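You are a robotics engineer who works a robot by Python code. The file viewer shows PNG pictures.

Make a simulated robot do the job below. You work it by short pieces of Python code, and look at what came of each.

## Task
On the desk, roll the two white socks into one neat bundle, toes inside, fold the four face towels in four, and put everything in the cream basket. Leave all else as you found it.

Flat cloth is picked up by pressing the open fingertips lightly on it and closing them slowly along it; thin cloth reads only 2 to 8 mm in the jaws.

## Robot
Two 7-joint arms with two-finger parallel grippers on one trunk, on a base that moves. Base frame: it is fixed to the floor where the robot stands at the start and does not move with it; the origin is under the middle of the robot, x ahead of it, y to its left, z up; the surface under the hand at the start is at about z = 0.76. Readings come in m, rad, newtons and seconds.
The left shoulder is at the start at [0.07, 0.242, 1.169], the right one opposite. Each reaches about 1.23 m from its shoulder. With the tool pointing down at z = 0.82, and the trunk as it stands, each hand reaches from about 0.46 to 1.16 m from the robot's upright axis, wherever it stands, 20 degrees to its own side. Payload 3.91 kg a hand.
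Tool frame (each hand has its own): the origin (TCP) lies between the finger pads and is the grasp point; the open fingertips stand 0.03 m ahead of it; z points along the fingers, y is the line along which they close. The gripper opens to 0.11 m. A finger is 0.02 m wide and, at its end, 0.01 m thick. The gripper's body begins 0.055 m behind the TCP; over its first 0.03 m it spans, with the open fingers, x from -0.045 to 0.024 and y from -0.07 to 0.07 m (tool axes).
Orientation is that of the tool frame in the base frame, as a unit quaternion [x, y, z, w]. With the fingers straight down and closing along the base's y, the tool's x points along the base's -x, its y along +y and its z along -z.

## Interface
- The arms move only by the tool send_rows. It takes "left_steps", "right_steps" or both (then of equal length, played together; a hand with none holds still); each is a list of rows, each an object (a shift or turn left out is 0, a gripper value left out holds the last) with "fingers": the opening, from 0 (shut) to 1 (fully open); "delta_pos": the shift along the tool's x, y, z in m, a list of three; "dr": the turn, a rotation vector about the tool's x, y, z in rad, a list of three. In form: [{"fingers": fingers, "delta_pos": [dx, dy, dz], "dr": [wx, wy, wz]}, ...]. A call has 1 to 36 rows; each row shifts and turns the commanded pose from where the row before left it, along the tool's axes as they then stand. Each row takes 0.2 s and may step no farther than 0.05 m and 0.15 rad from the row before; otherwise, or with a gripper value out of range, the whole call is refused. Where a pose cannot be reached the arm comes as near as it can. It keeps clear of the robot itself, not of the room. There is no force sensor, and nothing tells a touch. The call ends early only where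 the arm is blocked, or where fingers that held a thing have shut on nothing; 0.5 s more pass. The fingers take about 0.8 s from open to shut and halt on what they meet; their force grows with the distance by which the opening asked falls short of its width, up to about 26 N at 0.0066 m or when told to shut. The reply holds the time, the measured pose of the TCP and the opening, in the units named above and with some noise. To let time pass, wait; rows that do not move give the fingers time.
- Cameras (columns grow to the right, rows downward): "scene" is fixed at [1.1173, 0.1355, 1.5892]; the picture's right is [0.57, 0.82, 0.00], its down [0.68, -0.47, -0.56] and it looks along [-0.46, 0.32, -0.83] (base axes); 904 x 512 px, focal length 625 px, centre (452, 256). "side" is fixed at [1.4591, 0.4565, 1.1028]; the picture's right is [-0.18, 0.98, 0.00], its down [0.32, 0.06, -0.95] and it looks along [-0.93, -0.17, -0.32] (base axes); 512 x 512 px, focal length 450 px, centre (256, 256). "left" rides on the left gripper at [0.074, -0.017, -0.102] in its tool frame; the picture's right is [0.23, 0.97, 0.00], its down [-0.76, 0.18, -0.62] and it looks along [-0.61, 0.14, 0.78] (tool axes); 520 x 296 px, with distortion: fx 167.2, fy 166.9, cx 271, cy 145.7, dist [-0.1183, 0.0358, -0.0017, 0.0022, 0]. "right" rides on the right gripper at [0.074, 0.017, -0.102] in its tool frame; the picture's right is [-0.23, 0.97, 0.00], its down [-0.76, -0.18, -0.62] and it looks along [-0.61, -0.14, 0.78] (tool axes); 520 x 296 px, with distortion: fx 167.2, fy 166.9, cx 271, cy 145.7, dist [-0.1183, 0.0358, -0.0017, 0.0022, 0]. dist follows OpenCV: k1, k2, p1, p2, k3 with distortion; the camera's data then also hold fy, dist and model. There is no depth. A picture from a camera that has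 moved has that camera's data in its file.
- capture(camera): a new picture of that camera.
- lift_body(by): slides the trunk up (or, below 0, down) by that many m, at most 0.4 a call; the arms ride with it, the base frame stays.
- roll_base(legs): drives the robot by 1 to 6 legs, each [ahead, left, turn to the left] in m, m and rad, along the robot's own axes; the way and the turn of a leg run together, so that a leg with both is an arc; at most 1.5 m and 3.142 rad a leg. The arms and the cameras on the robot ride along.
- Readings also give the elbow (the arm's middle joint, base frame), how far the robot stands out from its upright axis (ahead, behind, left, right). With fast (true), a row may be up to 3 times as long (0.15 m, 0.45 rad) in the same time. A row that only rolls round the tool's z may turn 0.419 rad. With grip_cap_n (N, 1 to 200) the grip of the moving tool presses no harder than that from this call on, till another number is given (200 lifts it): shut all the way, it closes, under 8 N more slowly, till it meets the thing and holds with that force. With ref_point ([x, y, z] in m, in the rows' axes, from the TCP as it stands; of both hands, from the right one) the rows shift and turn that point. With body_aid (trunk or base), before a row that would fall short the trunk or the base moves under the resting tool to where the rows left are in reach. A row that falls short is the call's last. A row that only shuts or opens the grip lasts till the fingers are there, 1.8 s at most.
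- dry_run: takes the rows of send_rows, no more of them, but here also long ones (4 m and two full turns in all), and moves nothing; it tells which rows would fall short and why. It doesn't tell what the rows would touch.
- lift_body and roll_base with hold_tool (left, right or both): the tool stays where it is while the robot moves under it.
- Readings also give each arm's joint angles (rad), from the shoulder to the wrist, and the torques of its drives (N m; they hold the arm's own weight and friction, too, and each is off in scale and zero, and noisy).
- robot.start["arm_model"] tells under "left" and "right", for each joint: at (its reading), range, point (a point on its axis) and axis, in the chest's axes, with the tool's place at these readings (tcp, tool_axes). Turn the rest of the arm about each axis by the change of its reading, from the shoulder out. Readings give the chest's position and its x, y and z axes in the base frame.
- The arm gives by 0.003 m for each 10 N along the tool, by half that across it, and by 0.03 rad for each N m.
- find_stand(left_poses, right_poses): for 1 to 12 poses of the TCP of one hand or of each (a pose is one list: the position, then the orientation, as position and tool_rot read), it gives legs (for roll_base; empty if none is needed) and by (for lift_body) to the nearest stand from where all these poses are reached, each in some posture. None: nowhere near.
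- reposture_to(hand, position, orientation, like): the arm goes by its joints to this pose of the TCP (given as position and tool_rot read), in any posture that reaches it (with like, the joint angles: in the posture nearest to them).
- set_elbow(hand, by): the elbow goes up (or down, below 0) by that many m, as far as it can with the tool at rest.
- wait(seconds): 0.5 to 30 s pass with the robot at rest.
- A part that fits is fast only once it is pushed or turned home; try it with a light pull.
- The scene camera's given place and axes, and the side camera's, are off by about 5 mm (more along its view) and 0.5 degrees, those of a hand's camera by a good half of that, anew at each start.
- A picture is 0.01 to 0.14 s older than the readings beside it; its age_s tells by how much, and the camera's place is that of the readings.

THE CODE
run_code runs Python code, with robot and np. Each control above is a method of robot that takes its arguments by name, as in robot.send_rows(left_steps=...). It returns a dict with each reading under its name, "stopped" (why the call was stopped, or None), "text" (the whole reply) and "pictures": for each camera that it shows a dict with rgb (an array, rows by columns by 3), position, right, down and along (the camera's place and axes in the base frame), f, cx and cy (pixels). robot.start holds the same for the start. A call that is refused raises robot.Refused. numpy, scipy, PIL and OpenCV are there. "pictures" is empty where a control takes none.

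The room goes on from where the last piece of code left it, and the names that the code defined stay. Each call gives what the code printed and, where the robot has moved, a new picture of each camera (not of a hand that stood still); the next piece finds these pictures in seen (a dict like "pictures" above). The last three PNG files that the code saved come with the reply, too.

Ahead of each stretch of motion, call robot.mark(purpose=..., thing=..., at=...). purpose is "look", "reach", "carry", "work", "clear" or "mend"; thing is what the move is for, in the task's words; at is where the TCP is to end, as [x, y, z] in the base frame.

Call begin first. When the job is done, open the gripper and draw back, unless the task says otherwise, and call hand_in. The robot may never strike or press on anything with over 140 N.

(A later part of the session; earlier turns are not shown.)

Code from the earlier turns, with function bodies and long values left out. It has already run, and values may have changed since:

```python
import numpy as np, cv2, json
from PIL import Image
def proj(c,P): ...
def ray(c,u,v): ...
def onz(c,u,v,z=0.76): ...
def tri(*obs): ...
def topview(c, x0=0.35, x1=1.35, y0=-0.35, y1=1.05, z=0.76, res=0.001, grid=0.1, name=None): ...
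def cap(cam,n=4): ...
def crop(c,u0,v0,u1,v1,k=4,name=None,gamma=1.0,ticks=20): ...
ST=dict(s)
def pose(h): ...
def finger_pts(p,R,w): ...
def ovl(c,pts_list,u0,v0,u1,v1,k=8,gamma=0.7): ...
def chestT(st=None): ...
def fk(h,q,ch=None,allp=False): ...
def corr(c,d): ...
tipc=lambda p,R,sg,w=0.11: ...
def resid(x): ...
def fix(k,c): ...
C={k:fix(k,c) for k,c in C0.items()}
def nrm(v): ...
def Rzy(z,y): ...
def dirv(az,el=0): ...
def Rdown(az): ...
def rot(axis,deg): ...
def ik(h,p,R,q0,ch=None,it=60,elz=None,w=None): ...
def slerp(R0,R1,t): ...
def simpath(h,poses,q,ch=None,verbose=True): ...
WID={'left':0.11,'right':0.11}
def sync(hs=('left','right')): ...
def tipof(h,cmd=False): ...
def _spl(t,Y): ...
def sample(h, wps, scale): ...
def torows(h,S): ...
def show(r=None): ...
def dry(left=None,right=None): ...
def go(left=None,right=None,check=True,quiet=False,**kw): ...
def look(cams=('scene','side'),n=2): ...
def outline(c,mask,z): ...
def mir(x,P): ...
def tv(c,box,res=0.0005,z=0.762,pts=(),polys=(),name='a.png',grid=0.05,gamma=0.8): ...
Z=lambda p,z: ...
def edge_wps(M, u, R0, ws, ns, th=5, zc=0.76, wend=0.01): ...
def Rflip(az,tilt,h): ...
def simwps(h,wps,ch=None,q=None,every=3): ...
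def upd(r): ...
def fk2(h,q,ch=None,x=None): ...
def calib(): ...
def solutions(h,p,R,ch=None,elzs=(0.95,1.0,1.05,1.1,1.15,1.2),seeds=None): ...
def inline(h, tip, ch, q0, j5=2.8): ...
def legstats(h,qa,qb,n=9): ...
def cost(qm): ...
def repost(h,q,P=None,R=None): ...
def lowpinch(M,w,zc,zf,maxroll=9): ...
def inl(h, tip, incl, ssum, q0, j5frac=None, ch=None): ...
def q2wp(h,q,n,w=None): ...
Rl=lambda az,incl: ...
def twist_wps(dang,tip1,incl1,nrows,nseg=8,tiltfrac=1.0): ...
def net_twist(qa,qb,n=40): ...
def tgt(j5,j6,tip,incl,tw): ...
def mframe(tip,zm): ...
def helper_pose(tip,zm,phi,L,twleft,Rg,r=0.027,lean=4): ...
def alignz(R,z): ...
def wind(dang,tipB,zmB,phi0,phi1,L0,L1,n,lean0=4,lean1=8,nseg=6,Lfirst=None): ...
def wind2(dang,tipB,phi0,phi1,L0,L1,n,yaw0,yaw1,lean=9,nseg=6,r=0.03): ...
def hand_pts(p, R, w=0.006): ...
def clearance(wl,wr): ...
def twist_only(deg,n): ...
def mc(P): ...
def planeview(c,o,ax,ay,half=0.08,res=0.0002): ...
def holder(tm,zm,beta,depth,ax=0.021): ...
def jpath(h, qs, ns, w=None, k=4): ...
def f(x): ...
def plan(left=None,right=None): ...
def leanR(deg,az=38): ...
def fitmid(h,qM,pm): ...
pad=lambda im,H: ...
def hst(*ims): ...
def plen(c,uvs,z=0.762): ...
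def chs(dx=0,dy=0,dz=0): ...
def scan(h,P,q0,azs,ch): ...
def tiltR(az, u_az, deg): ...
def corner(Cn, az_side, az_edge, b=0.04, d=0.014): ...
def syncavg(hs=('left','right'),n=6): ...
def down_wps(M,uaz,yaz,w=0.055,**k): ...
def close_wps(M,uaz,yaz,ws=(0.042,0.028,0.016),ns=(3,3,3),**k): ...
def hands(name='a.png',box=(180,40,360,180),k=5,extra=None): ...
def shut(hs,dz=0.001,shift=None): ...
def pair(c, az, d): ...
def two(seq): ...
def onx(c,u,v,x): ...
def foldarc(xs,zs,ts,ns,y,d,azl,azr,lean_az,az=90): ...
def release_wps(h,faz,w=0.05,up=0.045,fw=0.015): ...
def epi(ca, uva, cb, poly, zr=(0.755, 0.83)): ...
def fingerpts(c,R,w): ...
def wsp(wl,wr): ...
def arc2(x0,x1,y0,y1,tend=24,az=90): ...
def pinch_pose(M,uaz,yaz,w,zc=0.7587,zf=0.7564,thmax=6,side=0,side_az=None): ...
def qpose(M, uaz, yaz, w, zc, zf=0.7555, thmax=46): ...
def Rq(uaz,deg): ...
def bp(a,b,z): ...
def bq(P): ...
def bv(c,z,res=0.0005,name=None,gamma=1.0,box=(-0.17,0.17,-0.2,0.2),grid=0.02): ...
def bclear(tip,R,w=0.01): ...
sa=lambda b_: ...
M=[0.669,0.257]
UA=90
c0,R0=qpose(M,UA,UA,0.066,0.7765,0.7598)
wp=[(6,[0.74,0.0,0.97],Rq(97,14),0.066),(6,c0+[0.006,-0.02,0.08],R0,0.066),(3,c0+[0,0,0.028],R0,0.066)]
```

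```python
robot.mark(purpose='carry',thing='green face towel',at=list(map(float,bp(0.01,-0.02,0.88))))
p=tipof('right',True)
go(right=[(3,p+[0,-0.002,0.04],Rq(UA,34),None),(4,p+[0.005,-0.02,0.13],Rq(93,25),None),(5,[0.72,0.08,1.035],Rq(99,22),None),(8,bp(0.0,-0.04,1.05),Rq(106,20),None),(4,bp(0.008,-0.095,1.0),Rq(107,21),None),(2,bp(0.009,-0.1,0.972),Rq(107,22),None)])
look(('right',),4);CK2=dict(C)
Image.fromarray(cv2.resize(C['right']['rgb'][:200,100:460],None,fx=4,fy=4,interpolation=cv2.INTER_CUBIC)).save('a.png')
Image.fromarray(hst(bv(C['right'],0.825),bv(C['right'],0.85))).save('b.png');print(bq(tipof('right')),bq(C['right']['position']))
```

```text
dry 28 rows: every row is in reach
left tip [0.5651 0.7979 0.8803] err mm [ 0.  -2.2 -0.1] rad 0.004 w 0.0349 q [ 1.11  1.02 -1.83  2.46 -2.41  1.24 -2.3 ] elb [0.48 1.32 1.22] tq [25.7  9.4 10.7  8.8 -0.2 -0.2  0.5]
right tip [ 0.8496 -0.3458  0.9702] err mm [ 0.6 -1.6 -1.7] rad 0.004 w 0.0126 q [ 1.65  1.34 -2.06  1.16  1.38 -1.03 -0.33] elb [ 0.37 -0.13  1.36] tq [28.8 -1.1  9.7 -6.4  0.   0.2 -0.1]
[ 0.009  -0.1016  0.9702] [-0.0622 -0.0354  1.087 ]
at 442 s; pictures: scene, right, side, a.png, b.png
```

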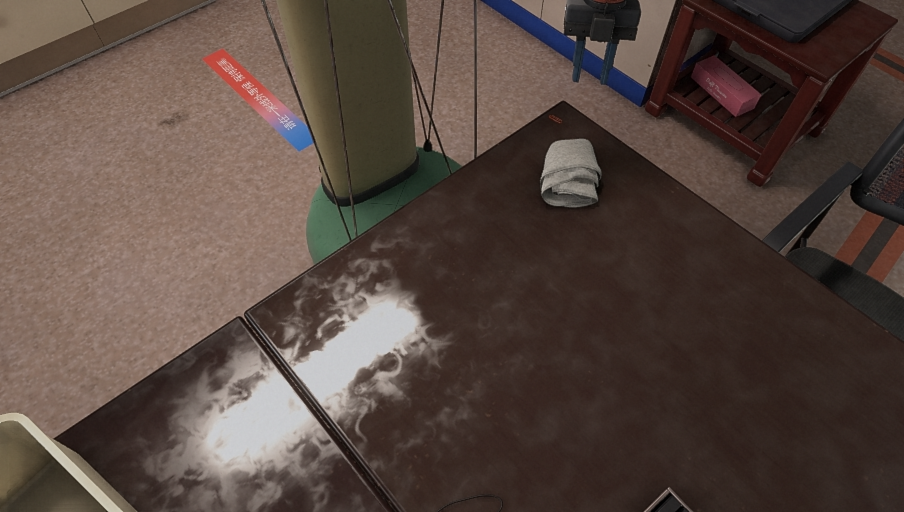

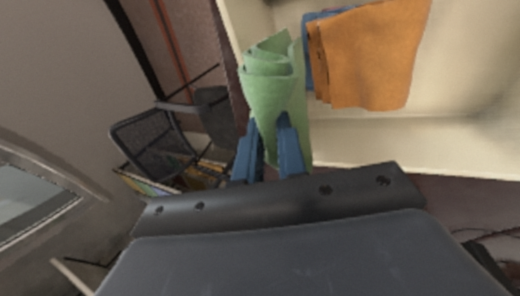

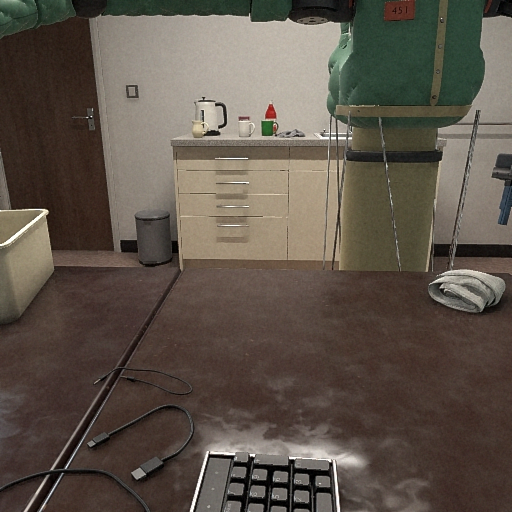

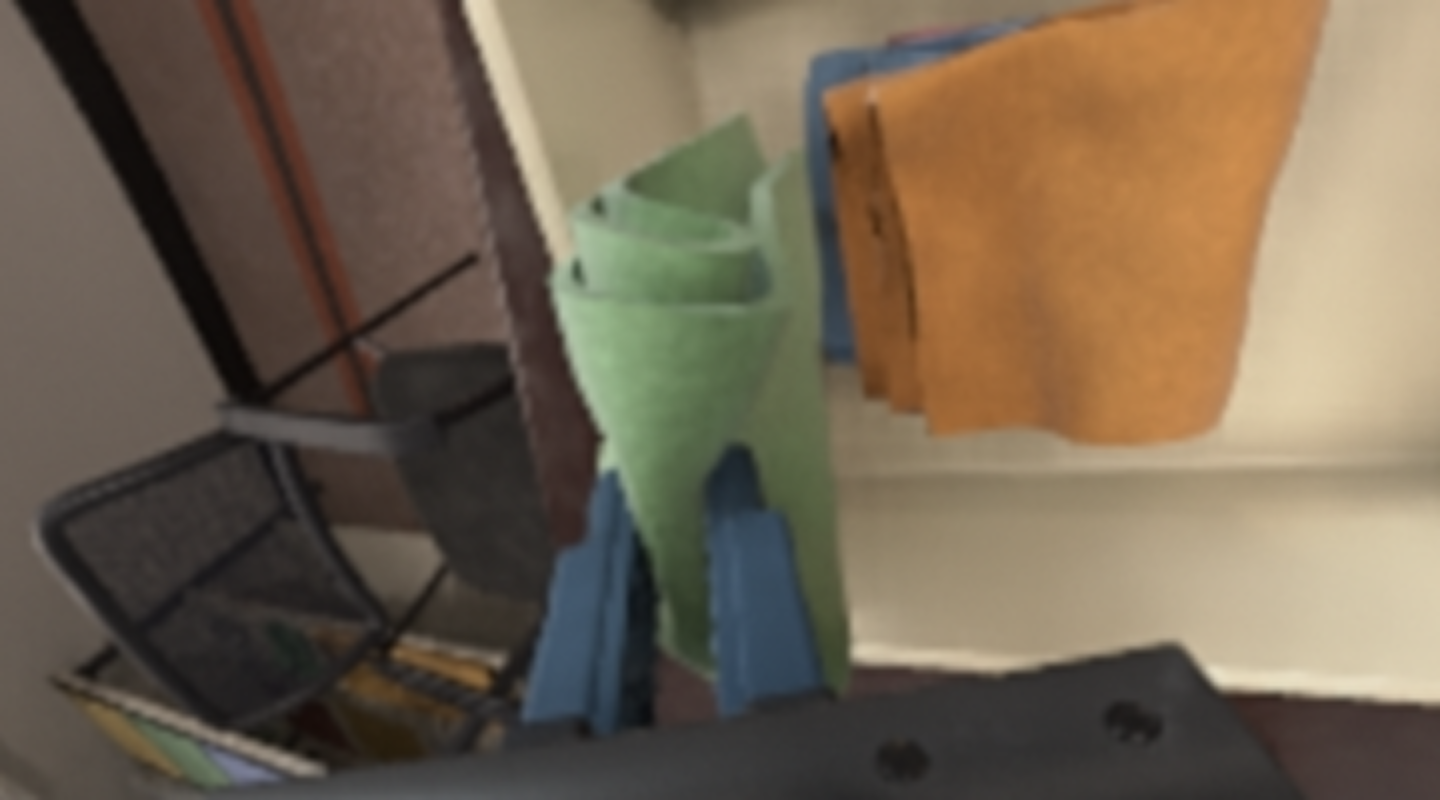

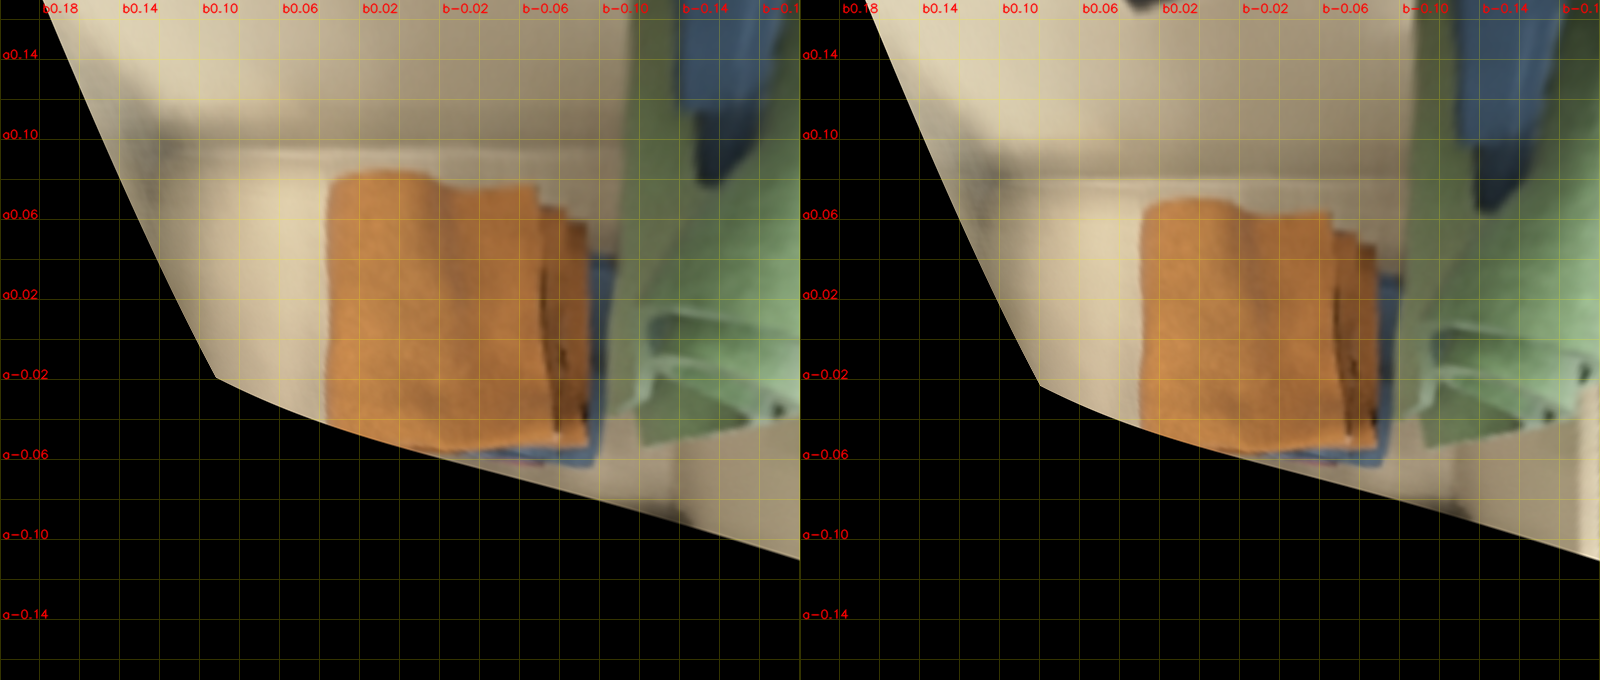

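```python
sync(['right'])
LAY=[(-0.086,0.948,22),(-0.057,0.932,21),(-0.039,0.909,17),(-0.025,0.886,12),(-0.018,0.866,7),(-0.018,0.855,4)]
go(right=[(n,bp(0.011,b_,z_),Rq(107.5,dg),None) for n,(b_,z_,dg) in zip((2,2,2,2,2,1),LAY)])
look(('right',),4);CK3=dict(C)
Image.fromarray(cv2.resize(C['right']['rgb'][:200,100:460],None,fx=4,fy=4,interpolation=cv2.INTER_CUBIC)).save('a.png')
Image.fromarray(hst(bv(C['right'],0.83),bv(C['right'],0.85))).save('b.png');print(bq(tipof('right')),bq(C['right']['position']))
```

```text
dry 11 rows: every row is in reach
left tip [0.5651 0.7977 0.8802] err mm [ 0.  -2.4 -0.2] rad 0.004 w 0.0349 q [ 1.11  1.02 -1.83  2.46 -2.41  1.24 -2.3 ] elb [0.48 1.32 1.22] tq [25.9 12.2  9.8 10.1 -0.1 -0.2  0.2]
right tip [ 0.8234 -0.2663  0.855 ] err mm [-0.9 -0.2 -0. ] rad 0.005 w 0.0127 q [ 1.48  1.28 -2.08  1.12  1.75 -0.99 -0.47] elb [ 0.39 -0.12  1.33] tq [27.1  9.2  9.3 -6.8  0.4  0.1  0. ]
[ 0.0101 -0.0179  0.855 ] [-0.0625  0.0103  0.9864]
at 445 s; pictures: scene, right, side, a.png, b.png
```

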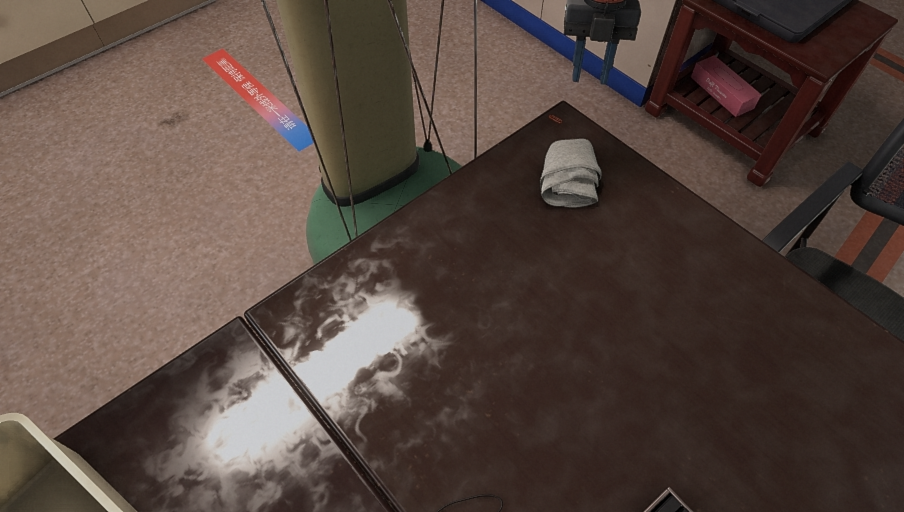

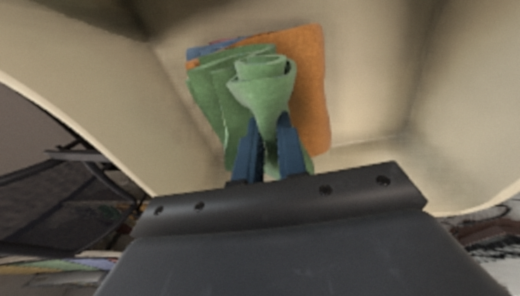

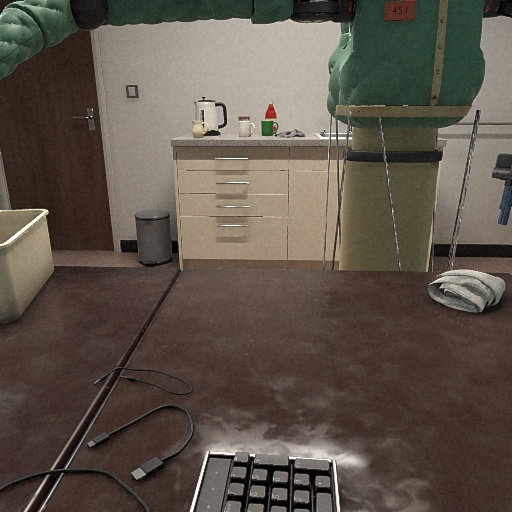

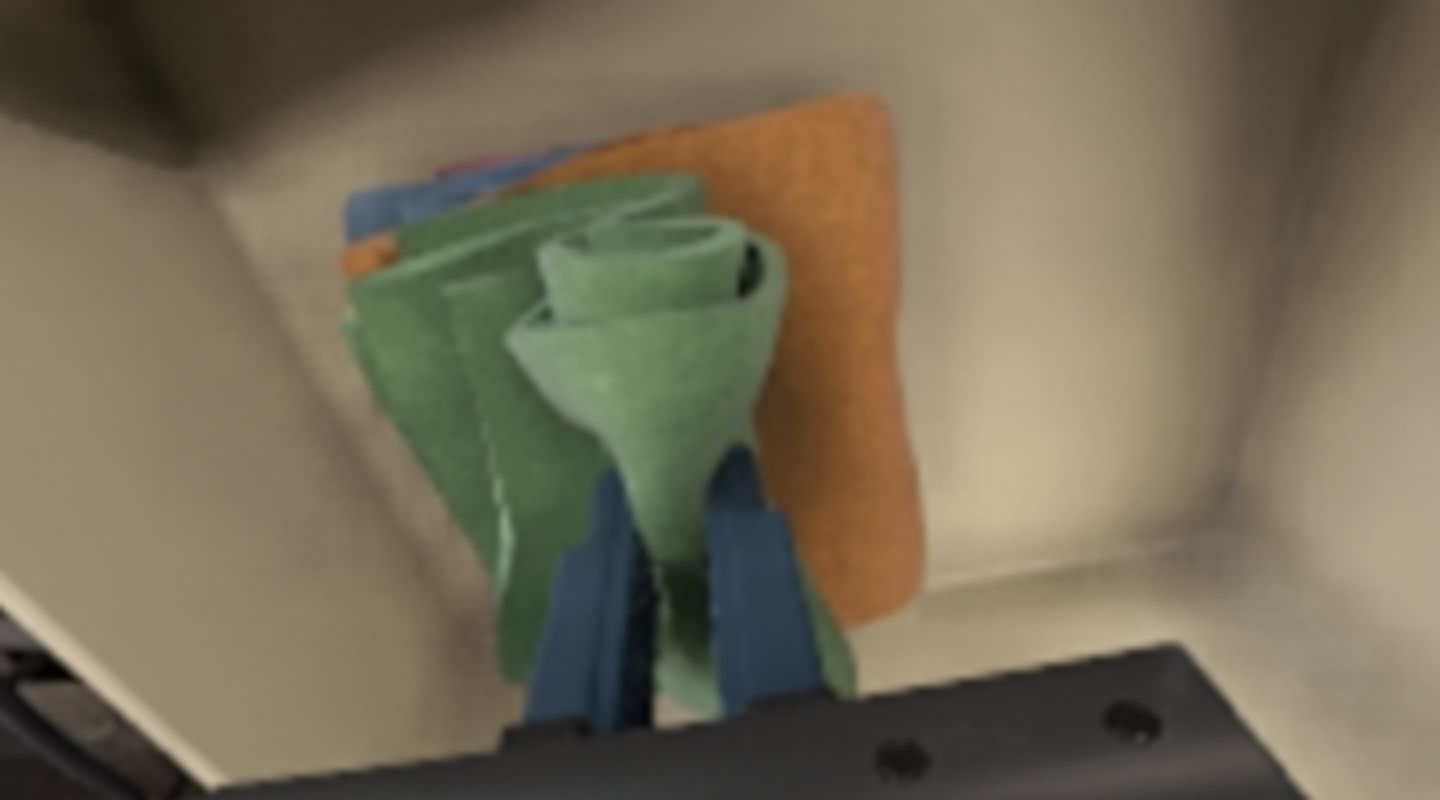

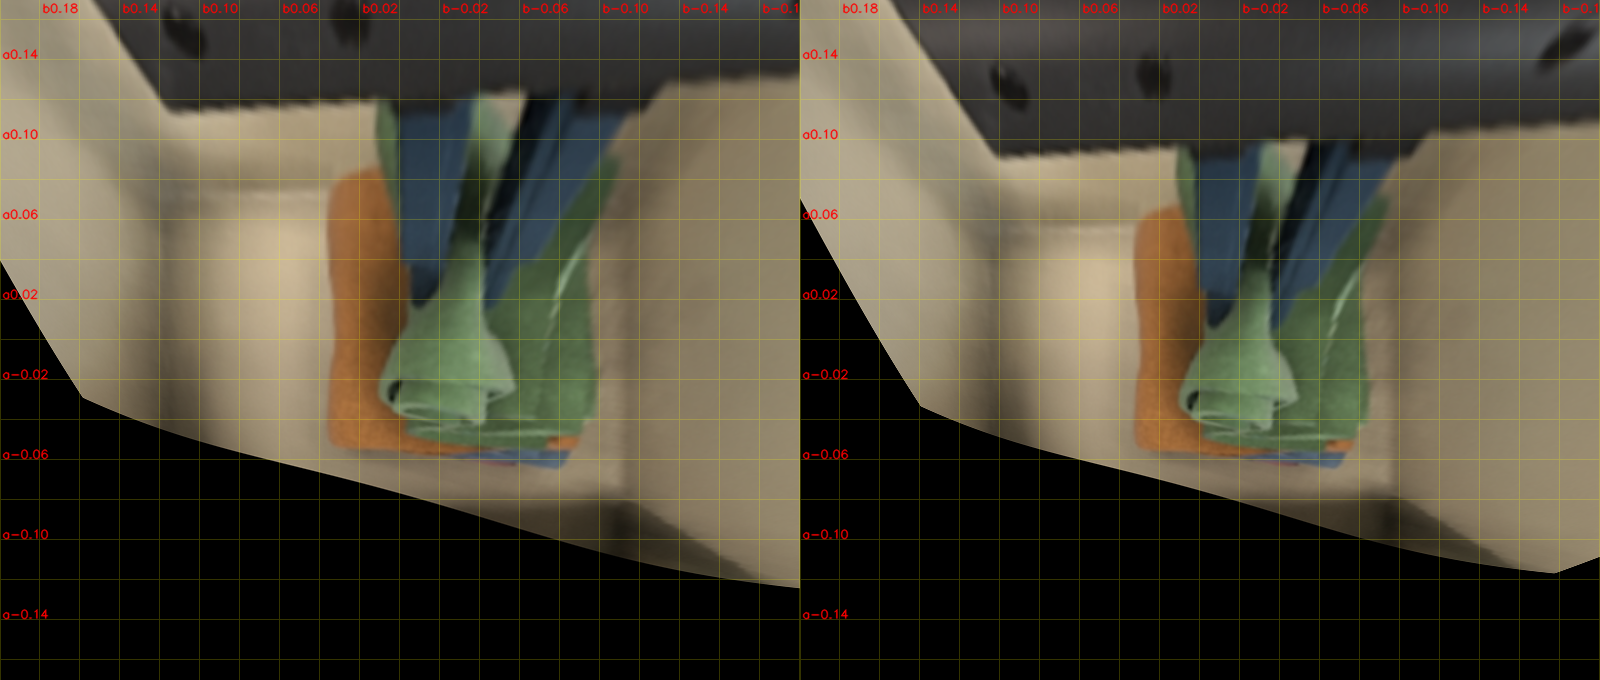

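```python
robot.mark(purpose='clear',thing='green face towel',at=list(map(float,bp(0.0,-0.02,1.02))))
WID['right']=0.014
wp=[(1,bp(0.011,-0.017,0.851),Rq(107.5,3),0.02),(5,bp(0.011,-0.002,0.855),Rq(107.5,1),0.088),(3,bp(0.011,0.006,0.90),Rq(107.5,6),0.088),(3,bp(0.0,-0.01,0.99),Rq(108,10),0.07)]
go(right=wp)
look(('right','scene','side'),4);CK4=dict(C)
Image.fromarray(cv2.resize(C['right']['rgb'][:160,170:390],None,fx=6,fy=6,interpolation=cv2.INTER_CUBIC)).save('a.png')
Image.fromarray(hst(bv(C['right'],0.84),bv(C['right'],0.86))).save('b.png');print(bq(tipof('right')),bq(C['right']['position']))
```

```text
dry 12 rows: every row is in reach
left tip [0.5654 0.7977 0.8801] err mm [ 0.4 -2.3 -0.2] rad 0.003 w 0.0349 q [ 1.11  1.02 -1.83  2.46 -2.41  1.24 -2.3 ] elb [0.48 1.31 1.22] tq [25.7 11.9 11.2  9.7 -0.4 -0.1  0.4]
right tip [ 0.811  -0.2612  0.99  ] err mm [-0.1  0.8  0.1] rad 0.005 w 0.0694 q [ 1.69  1.43 -2.01  1.35  1.48 -1.2  -0.34] elb [ 0.32 -0.14  1.36] tq [25.8 -3.3 11.8 -4.2  0.1  0.2  0. ]
[ 0.     -0.0091  0.99  ] [-0.0721  0.0307  1.1177]
at 448 s; pictures: scene, right, side, a.png, b.png
```

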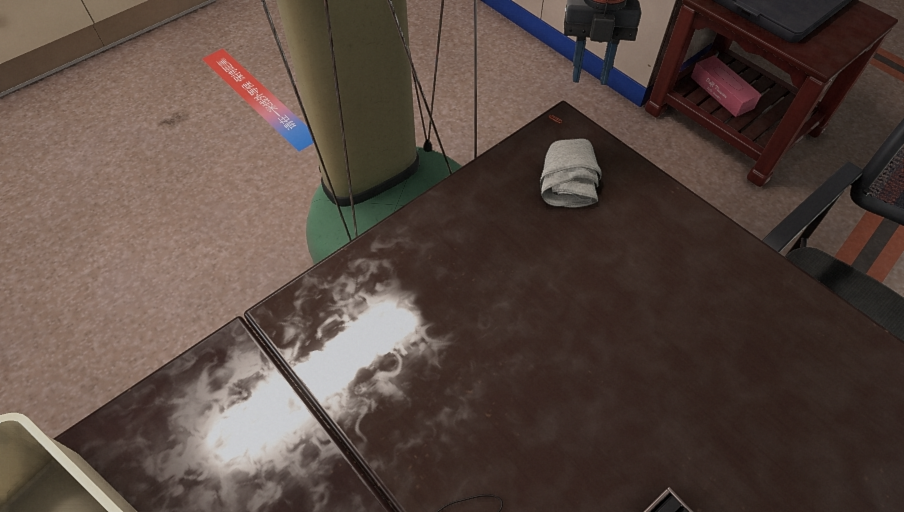

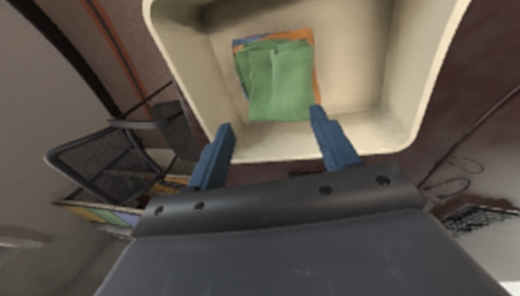

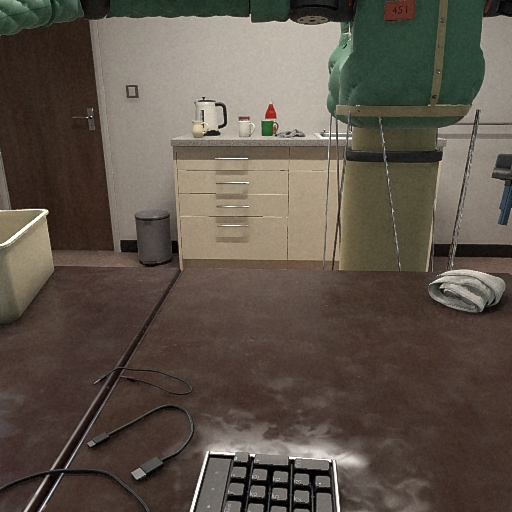

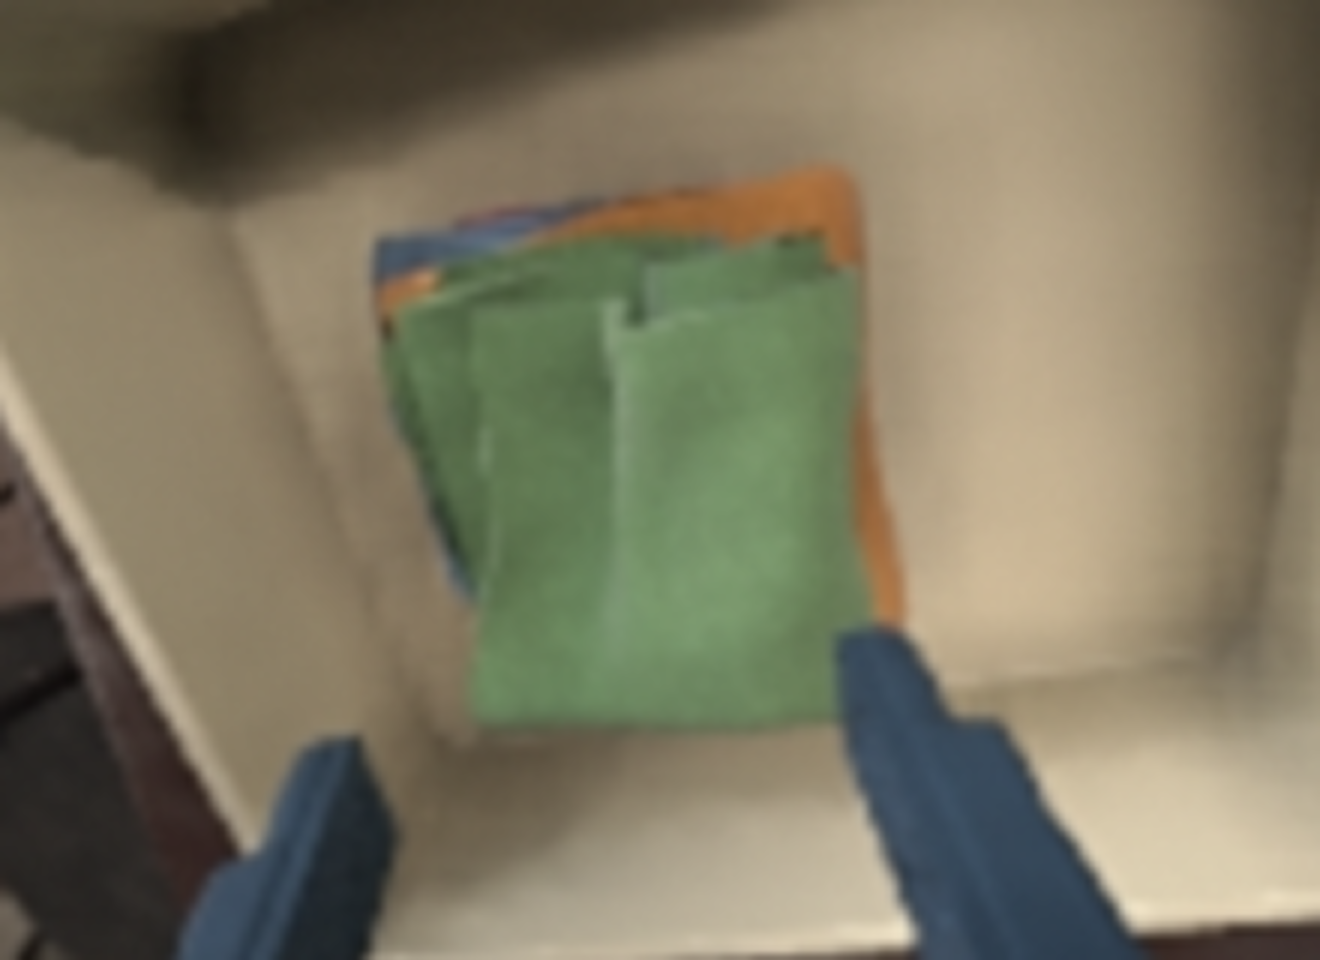

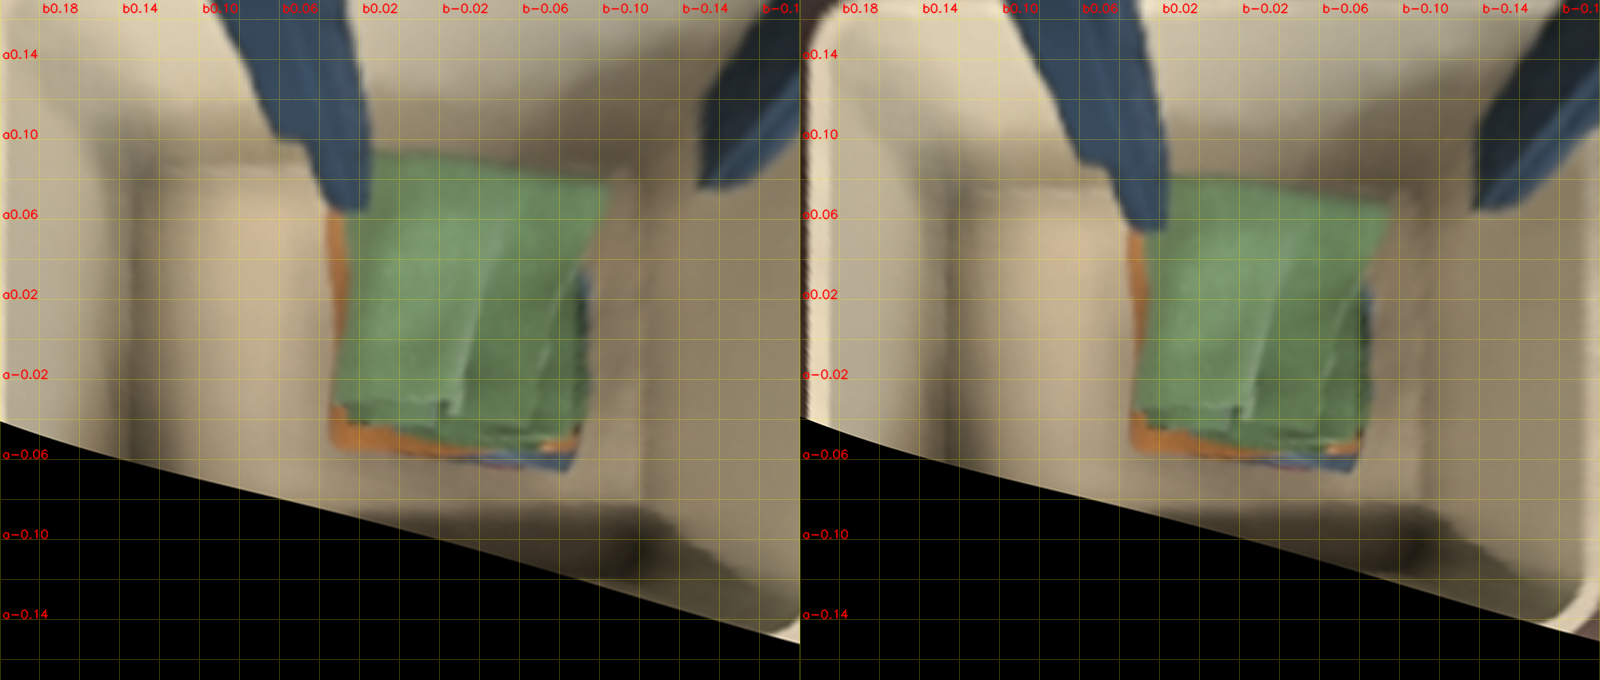

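```python
sync(['right'])
def nearf(a_,b_,z_,w=0.03,dg=14,az=100):
    R=Rq(az,dg);return bp(a_,b_,z_)-R[:,1]*(w/2+0.008),R,w
robot.mark(purpose='reach',thing='green face towel',at=list(map(float,nearf(-0.012,-0.046,0.88)[0])))
go(right=[(5,*nearf(-0.012,-0.047,0.882))])
look(('right',),4);CK5=dict(C)
Image.fromarray(hst(crop(CK4['right'],225,25,325,130,k=8,ticks=10),crop(C['right'],200,50,400,190,k=5,ticks=10))).save('a.png')
Image.fromarray(hst(bv(C['right'],0.84),bv(C['right'],0.86))).save('b.png');print(bq(tipof('right')),bq(C['right']['position']))
```

```text
dry 5 rows: every row is in reach
left tip [0.5651 0.7978 0.8804] err mm [ 0.  -2.3  0. ] rad 0.004 w 0.0349 q [ 1.11  1.02 -1.83  2.46 -2.41  1.23 -2.3 ] elb [0.48 1.32 1.22] tq [25.1 10.8 12.1  8.7 -0.4 -0.2  0.3]
right tip [ 0.8158 -0.3241  0.8884] err mm [-0.1 -1.1  0.8] rad 0.003 w 0.0447 q [ 1.51  1.32 -2.06  1.13  1.54 -0.98 -0.27] elb [ 0.38 -0.13  1.34] tq [28.   7.9  8.6 -6.5  0.3  0.2 -0.1]
[-0.0159 -0.0702  0.8884] [-0.0808 -0.0116  1.012 ]
at 450 s; pictures: scene, right, side, a.png, b.png
```

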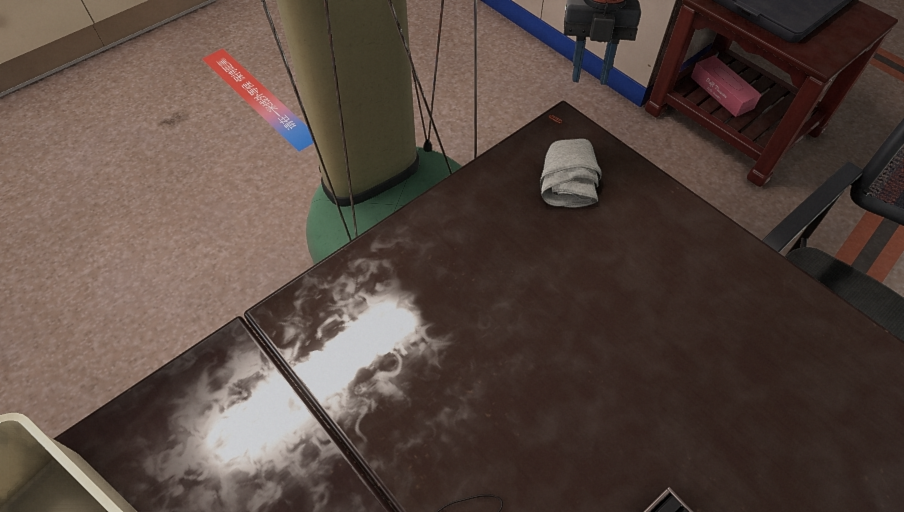

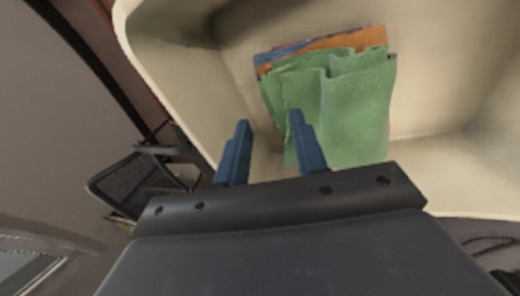

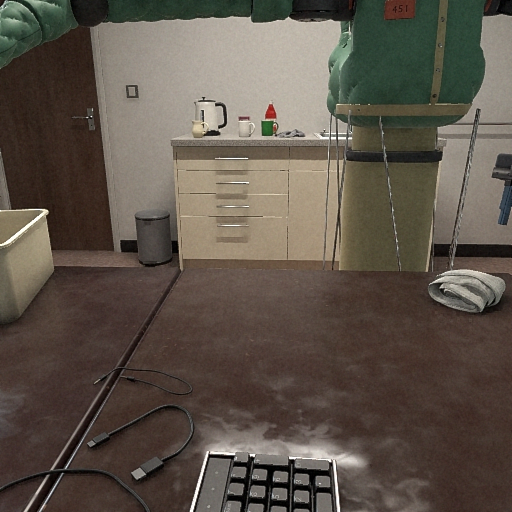

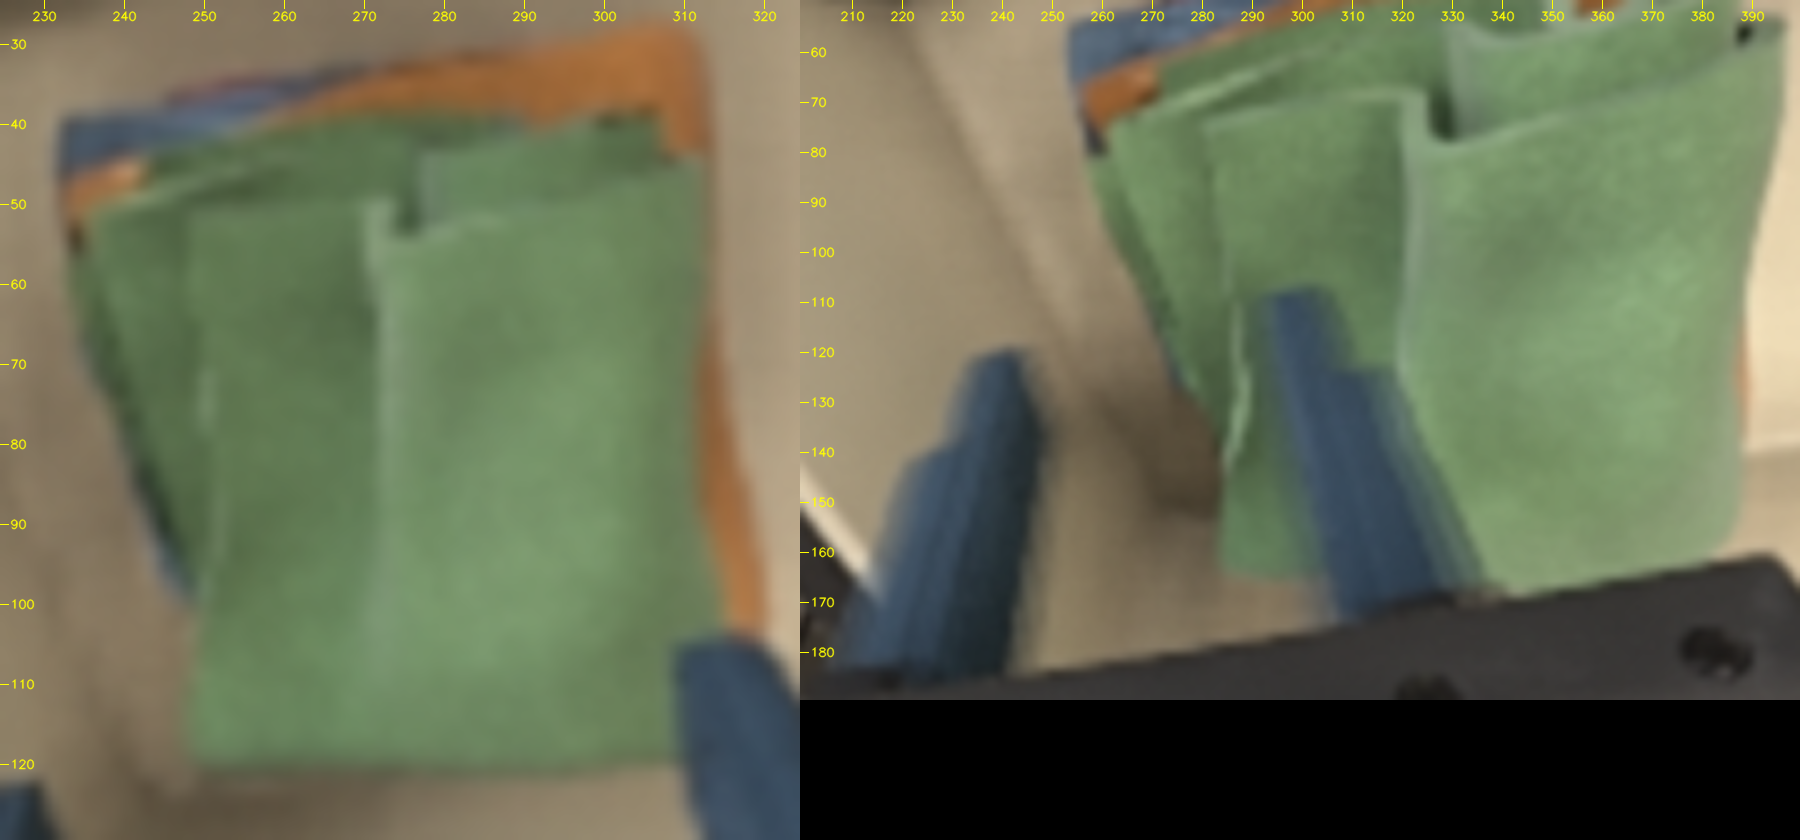

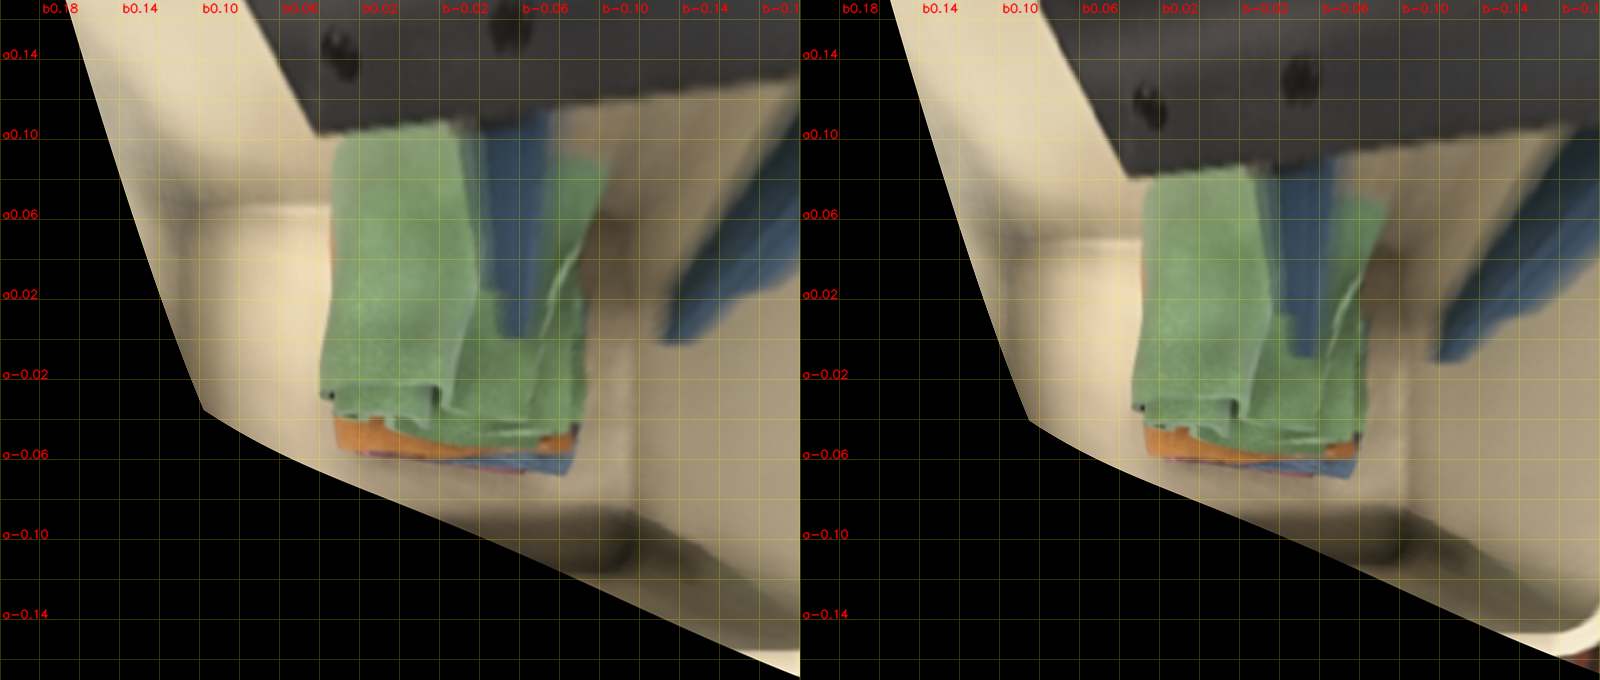

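```python
for nm,a_,b_ in [('outer corner',(248,50.3),(280,74.3)),('pleat foot',(270,49.7),(319,68)),('pleat top',(275,54),(327,78.5)),('spine',(311,45),(395,55)),('inner corner',(235.5,51),(260,76)),('crease corner',(248,120),(284,165)),('orange corner',(232.5,47.5),(256,68))]:
    P,r=tri((CK4['right'],*a_),(CK5['right'],*b_));print(nm,bq(P),r)
```

```text
outer corner [-0.0477 -0.0539  0.87  ] [0.0006 0.0006]
pleat foot [-0.0413 -0.0233  0.866 ] [0.0005 0.0005]
pleat top [-0.0345 -0.0175  0.8732] [0.0009 0.0009]
spine [-0.0351  0.0315  0.8661] [0.0002 0.0002]
inner corner [-0.0513 -0.0728  0.8675] [0.0002 0.0002]
crease corner [ 0.063  -0.0918  0.8668] [0.0009 0.0009]
orange corner [-0.0552 -0.0847  0.8432] [0.0007 0.0007]
at 450 s; pictures: none, as the robot has not moved
```

```python
robot.mark(purpose='work',thing='green face towel',at=list(map(float,nearf(-0.018,-0.066,0.88)[0])))
go(right=[(3,*nearf(-0.014,-0.040,0.853)),(4,*nearf(-0.019,-0.064,0.846))],check=False)
look(('right',),4);CK6=dict(C)
Image.fromarray(hst(crop(CK5['right'],220,20,420,180,k=4,ticks=0),crop(C['right'],220,20,420,180,k=4,ticks=0))).save('a.png')
Image.fromarray(hst(bv(CK5['right'],0.855),bv(C['right'],0.855))).save('b.png');print(bq(tipof('right')),bq(C['right']['position']))
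```

```text
left tip [0.565  0.7979 0.8804] err mm [-0.1 -2.2  0. ] rad 0.004 w 0.0349 q [ 1.12  1.02 -1.82  2.47 -2.4   1.24 -2.3 ] elb [0.48 1.32 1.21] tq [25.2 10.5 11.5  8.9 -0.4 -0.1  0.5]
right tip [ 0.8147 -0.3427  0.8522] err mm [-0.2 -1.4  0.6] rad 0.006 w 0.0298 q [ 1.43  1.28 -2.04  1.04  1.6  -0.93 -0.33] elb [ 0.39 -0.12  1.32] tq [28.6 12.6  6.4 -8.2  0.   0.1 -0.1]
[-0.023  -0.0874  0.8522] [-0.0884 -0.0283  0.9759]
at 452 s; pictures: scene, right, side, a.png, b.png
```

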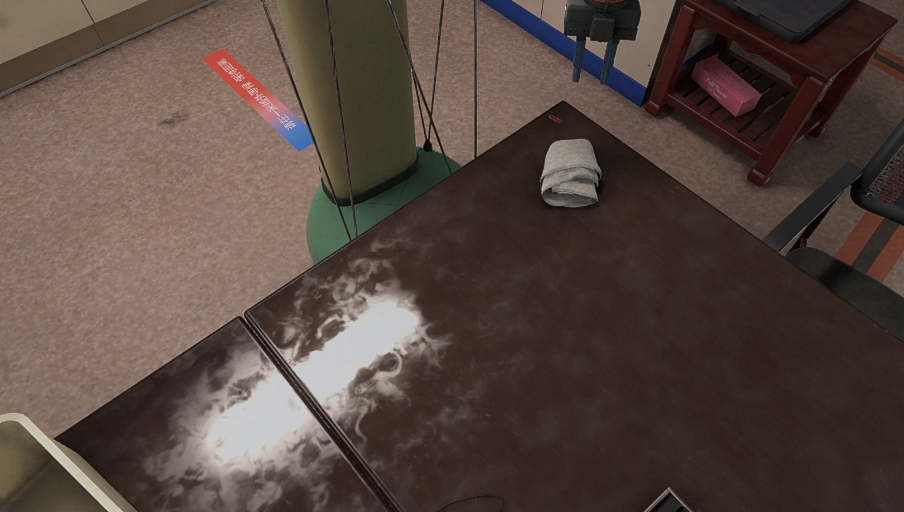

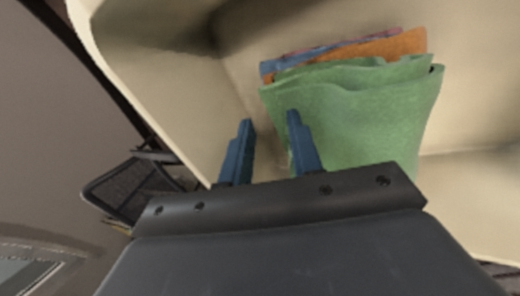

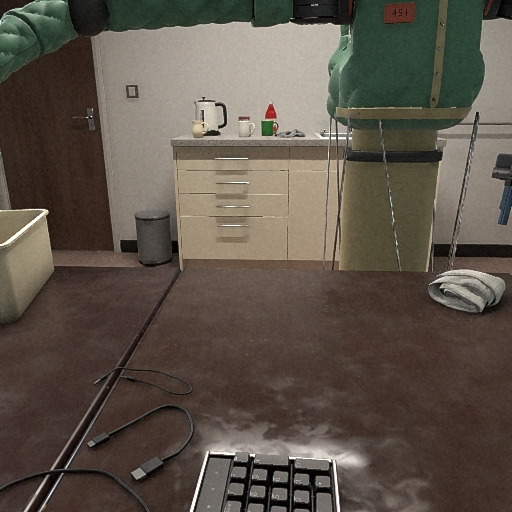

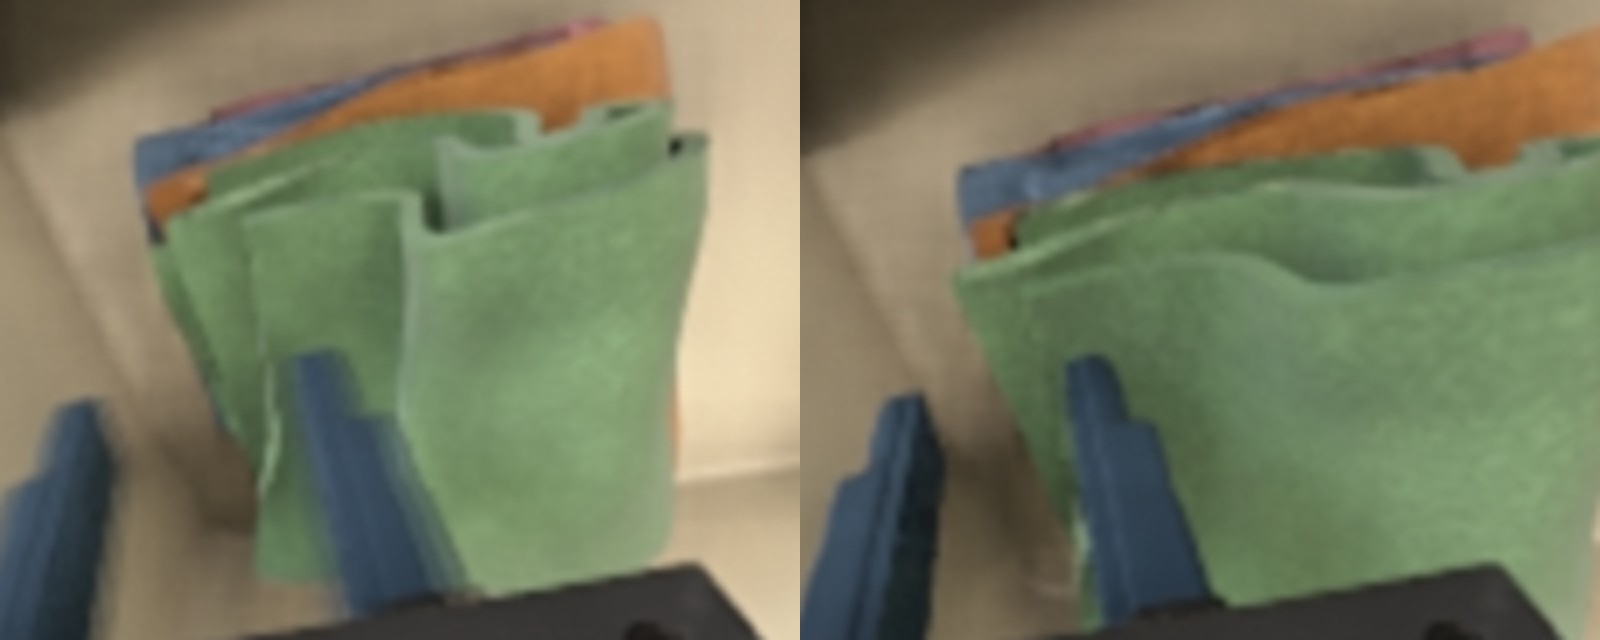

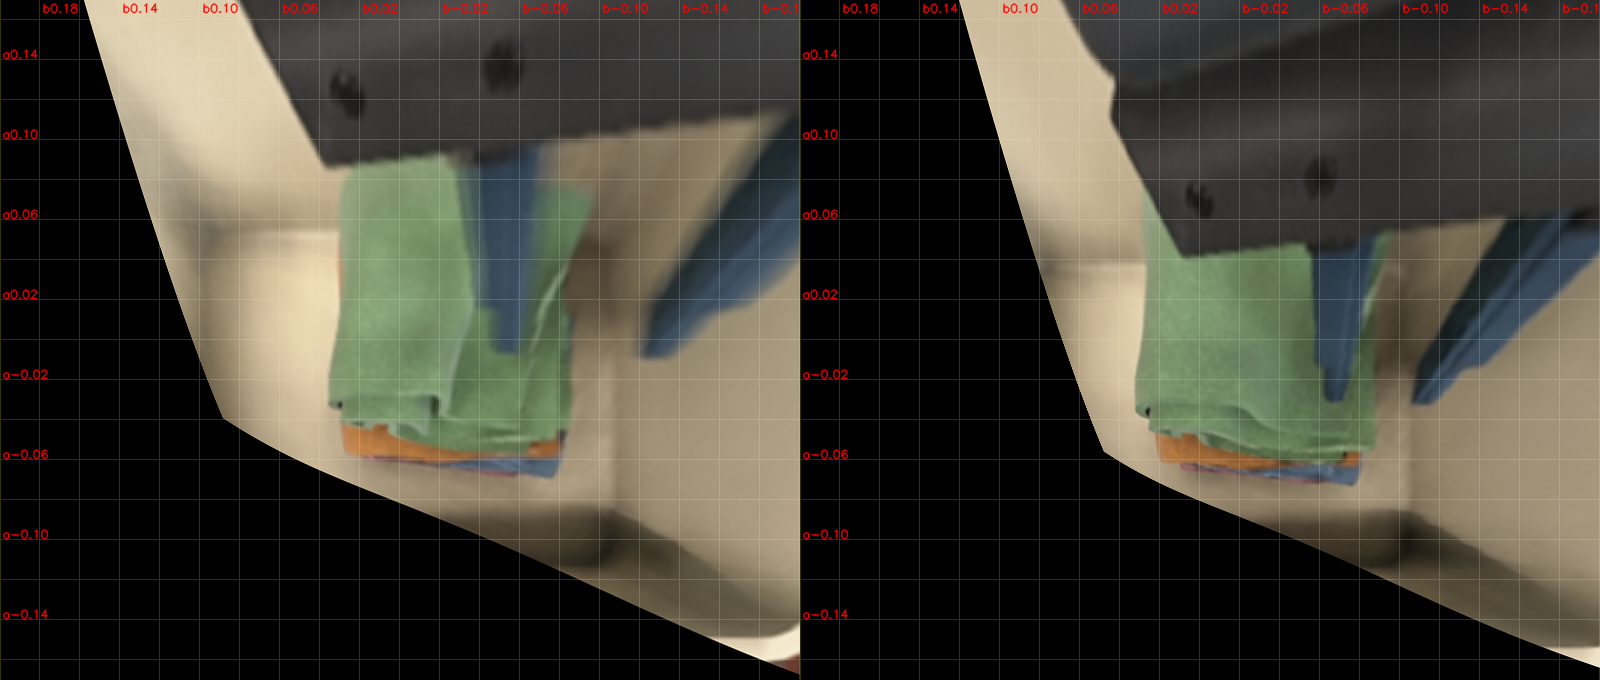

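```python
look(('scene','side','left'),6)
a=crop(C['scene'],520,120,620,220,k=8,gamma=0.9,ticks=10);b=crop(C['side'],420,255,512,325,k=9,gamma=0.9,ticks=10)
Image.fromarray(hst(a,b)).save('a.png')
a=tv(C['scene'],(0.52,0.76,0.60,0.84),res=0.0004,z=0.78,grid=0.02,name=None);b=tv(C['left'],(0.52,0.76,0.60,0.84),res=0.0004,z=0.78,grid=0.02,name=None)
Image.fromarray(hst(a,b)).save('b.png')
```

```text
at 452 s; pictures: a.png, b.png
```

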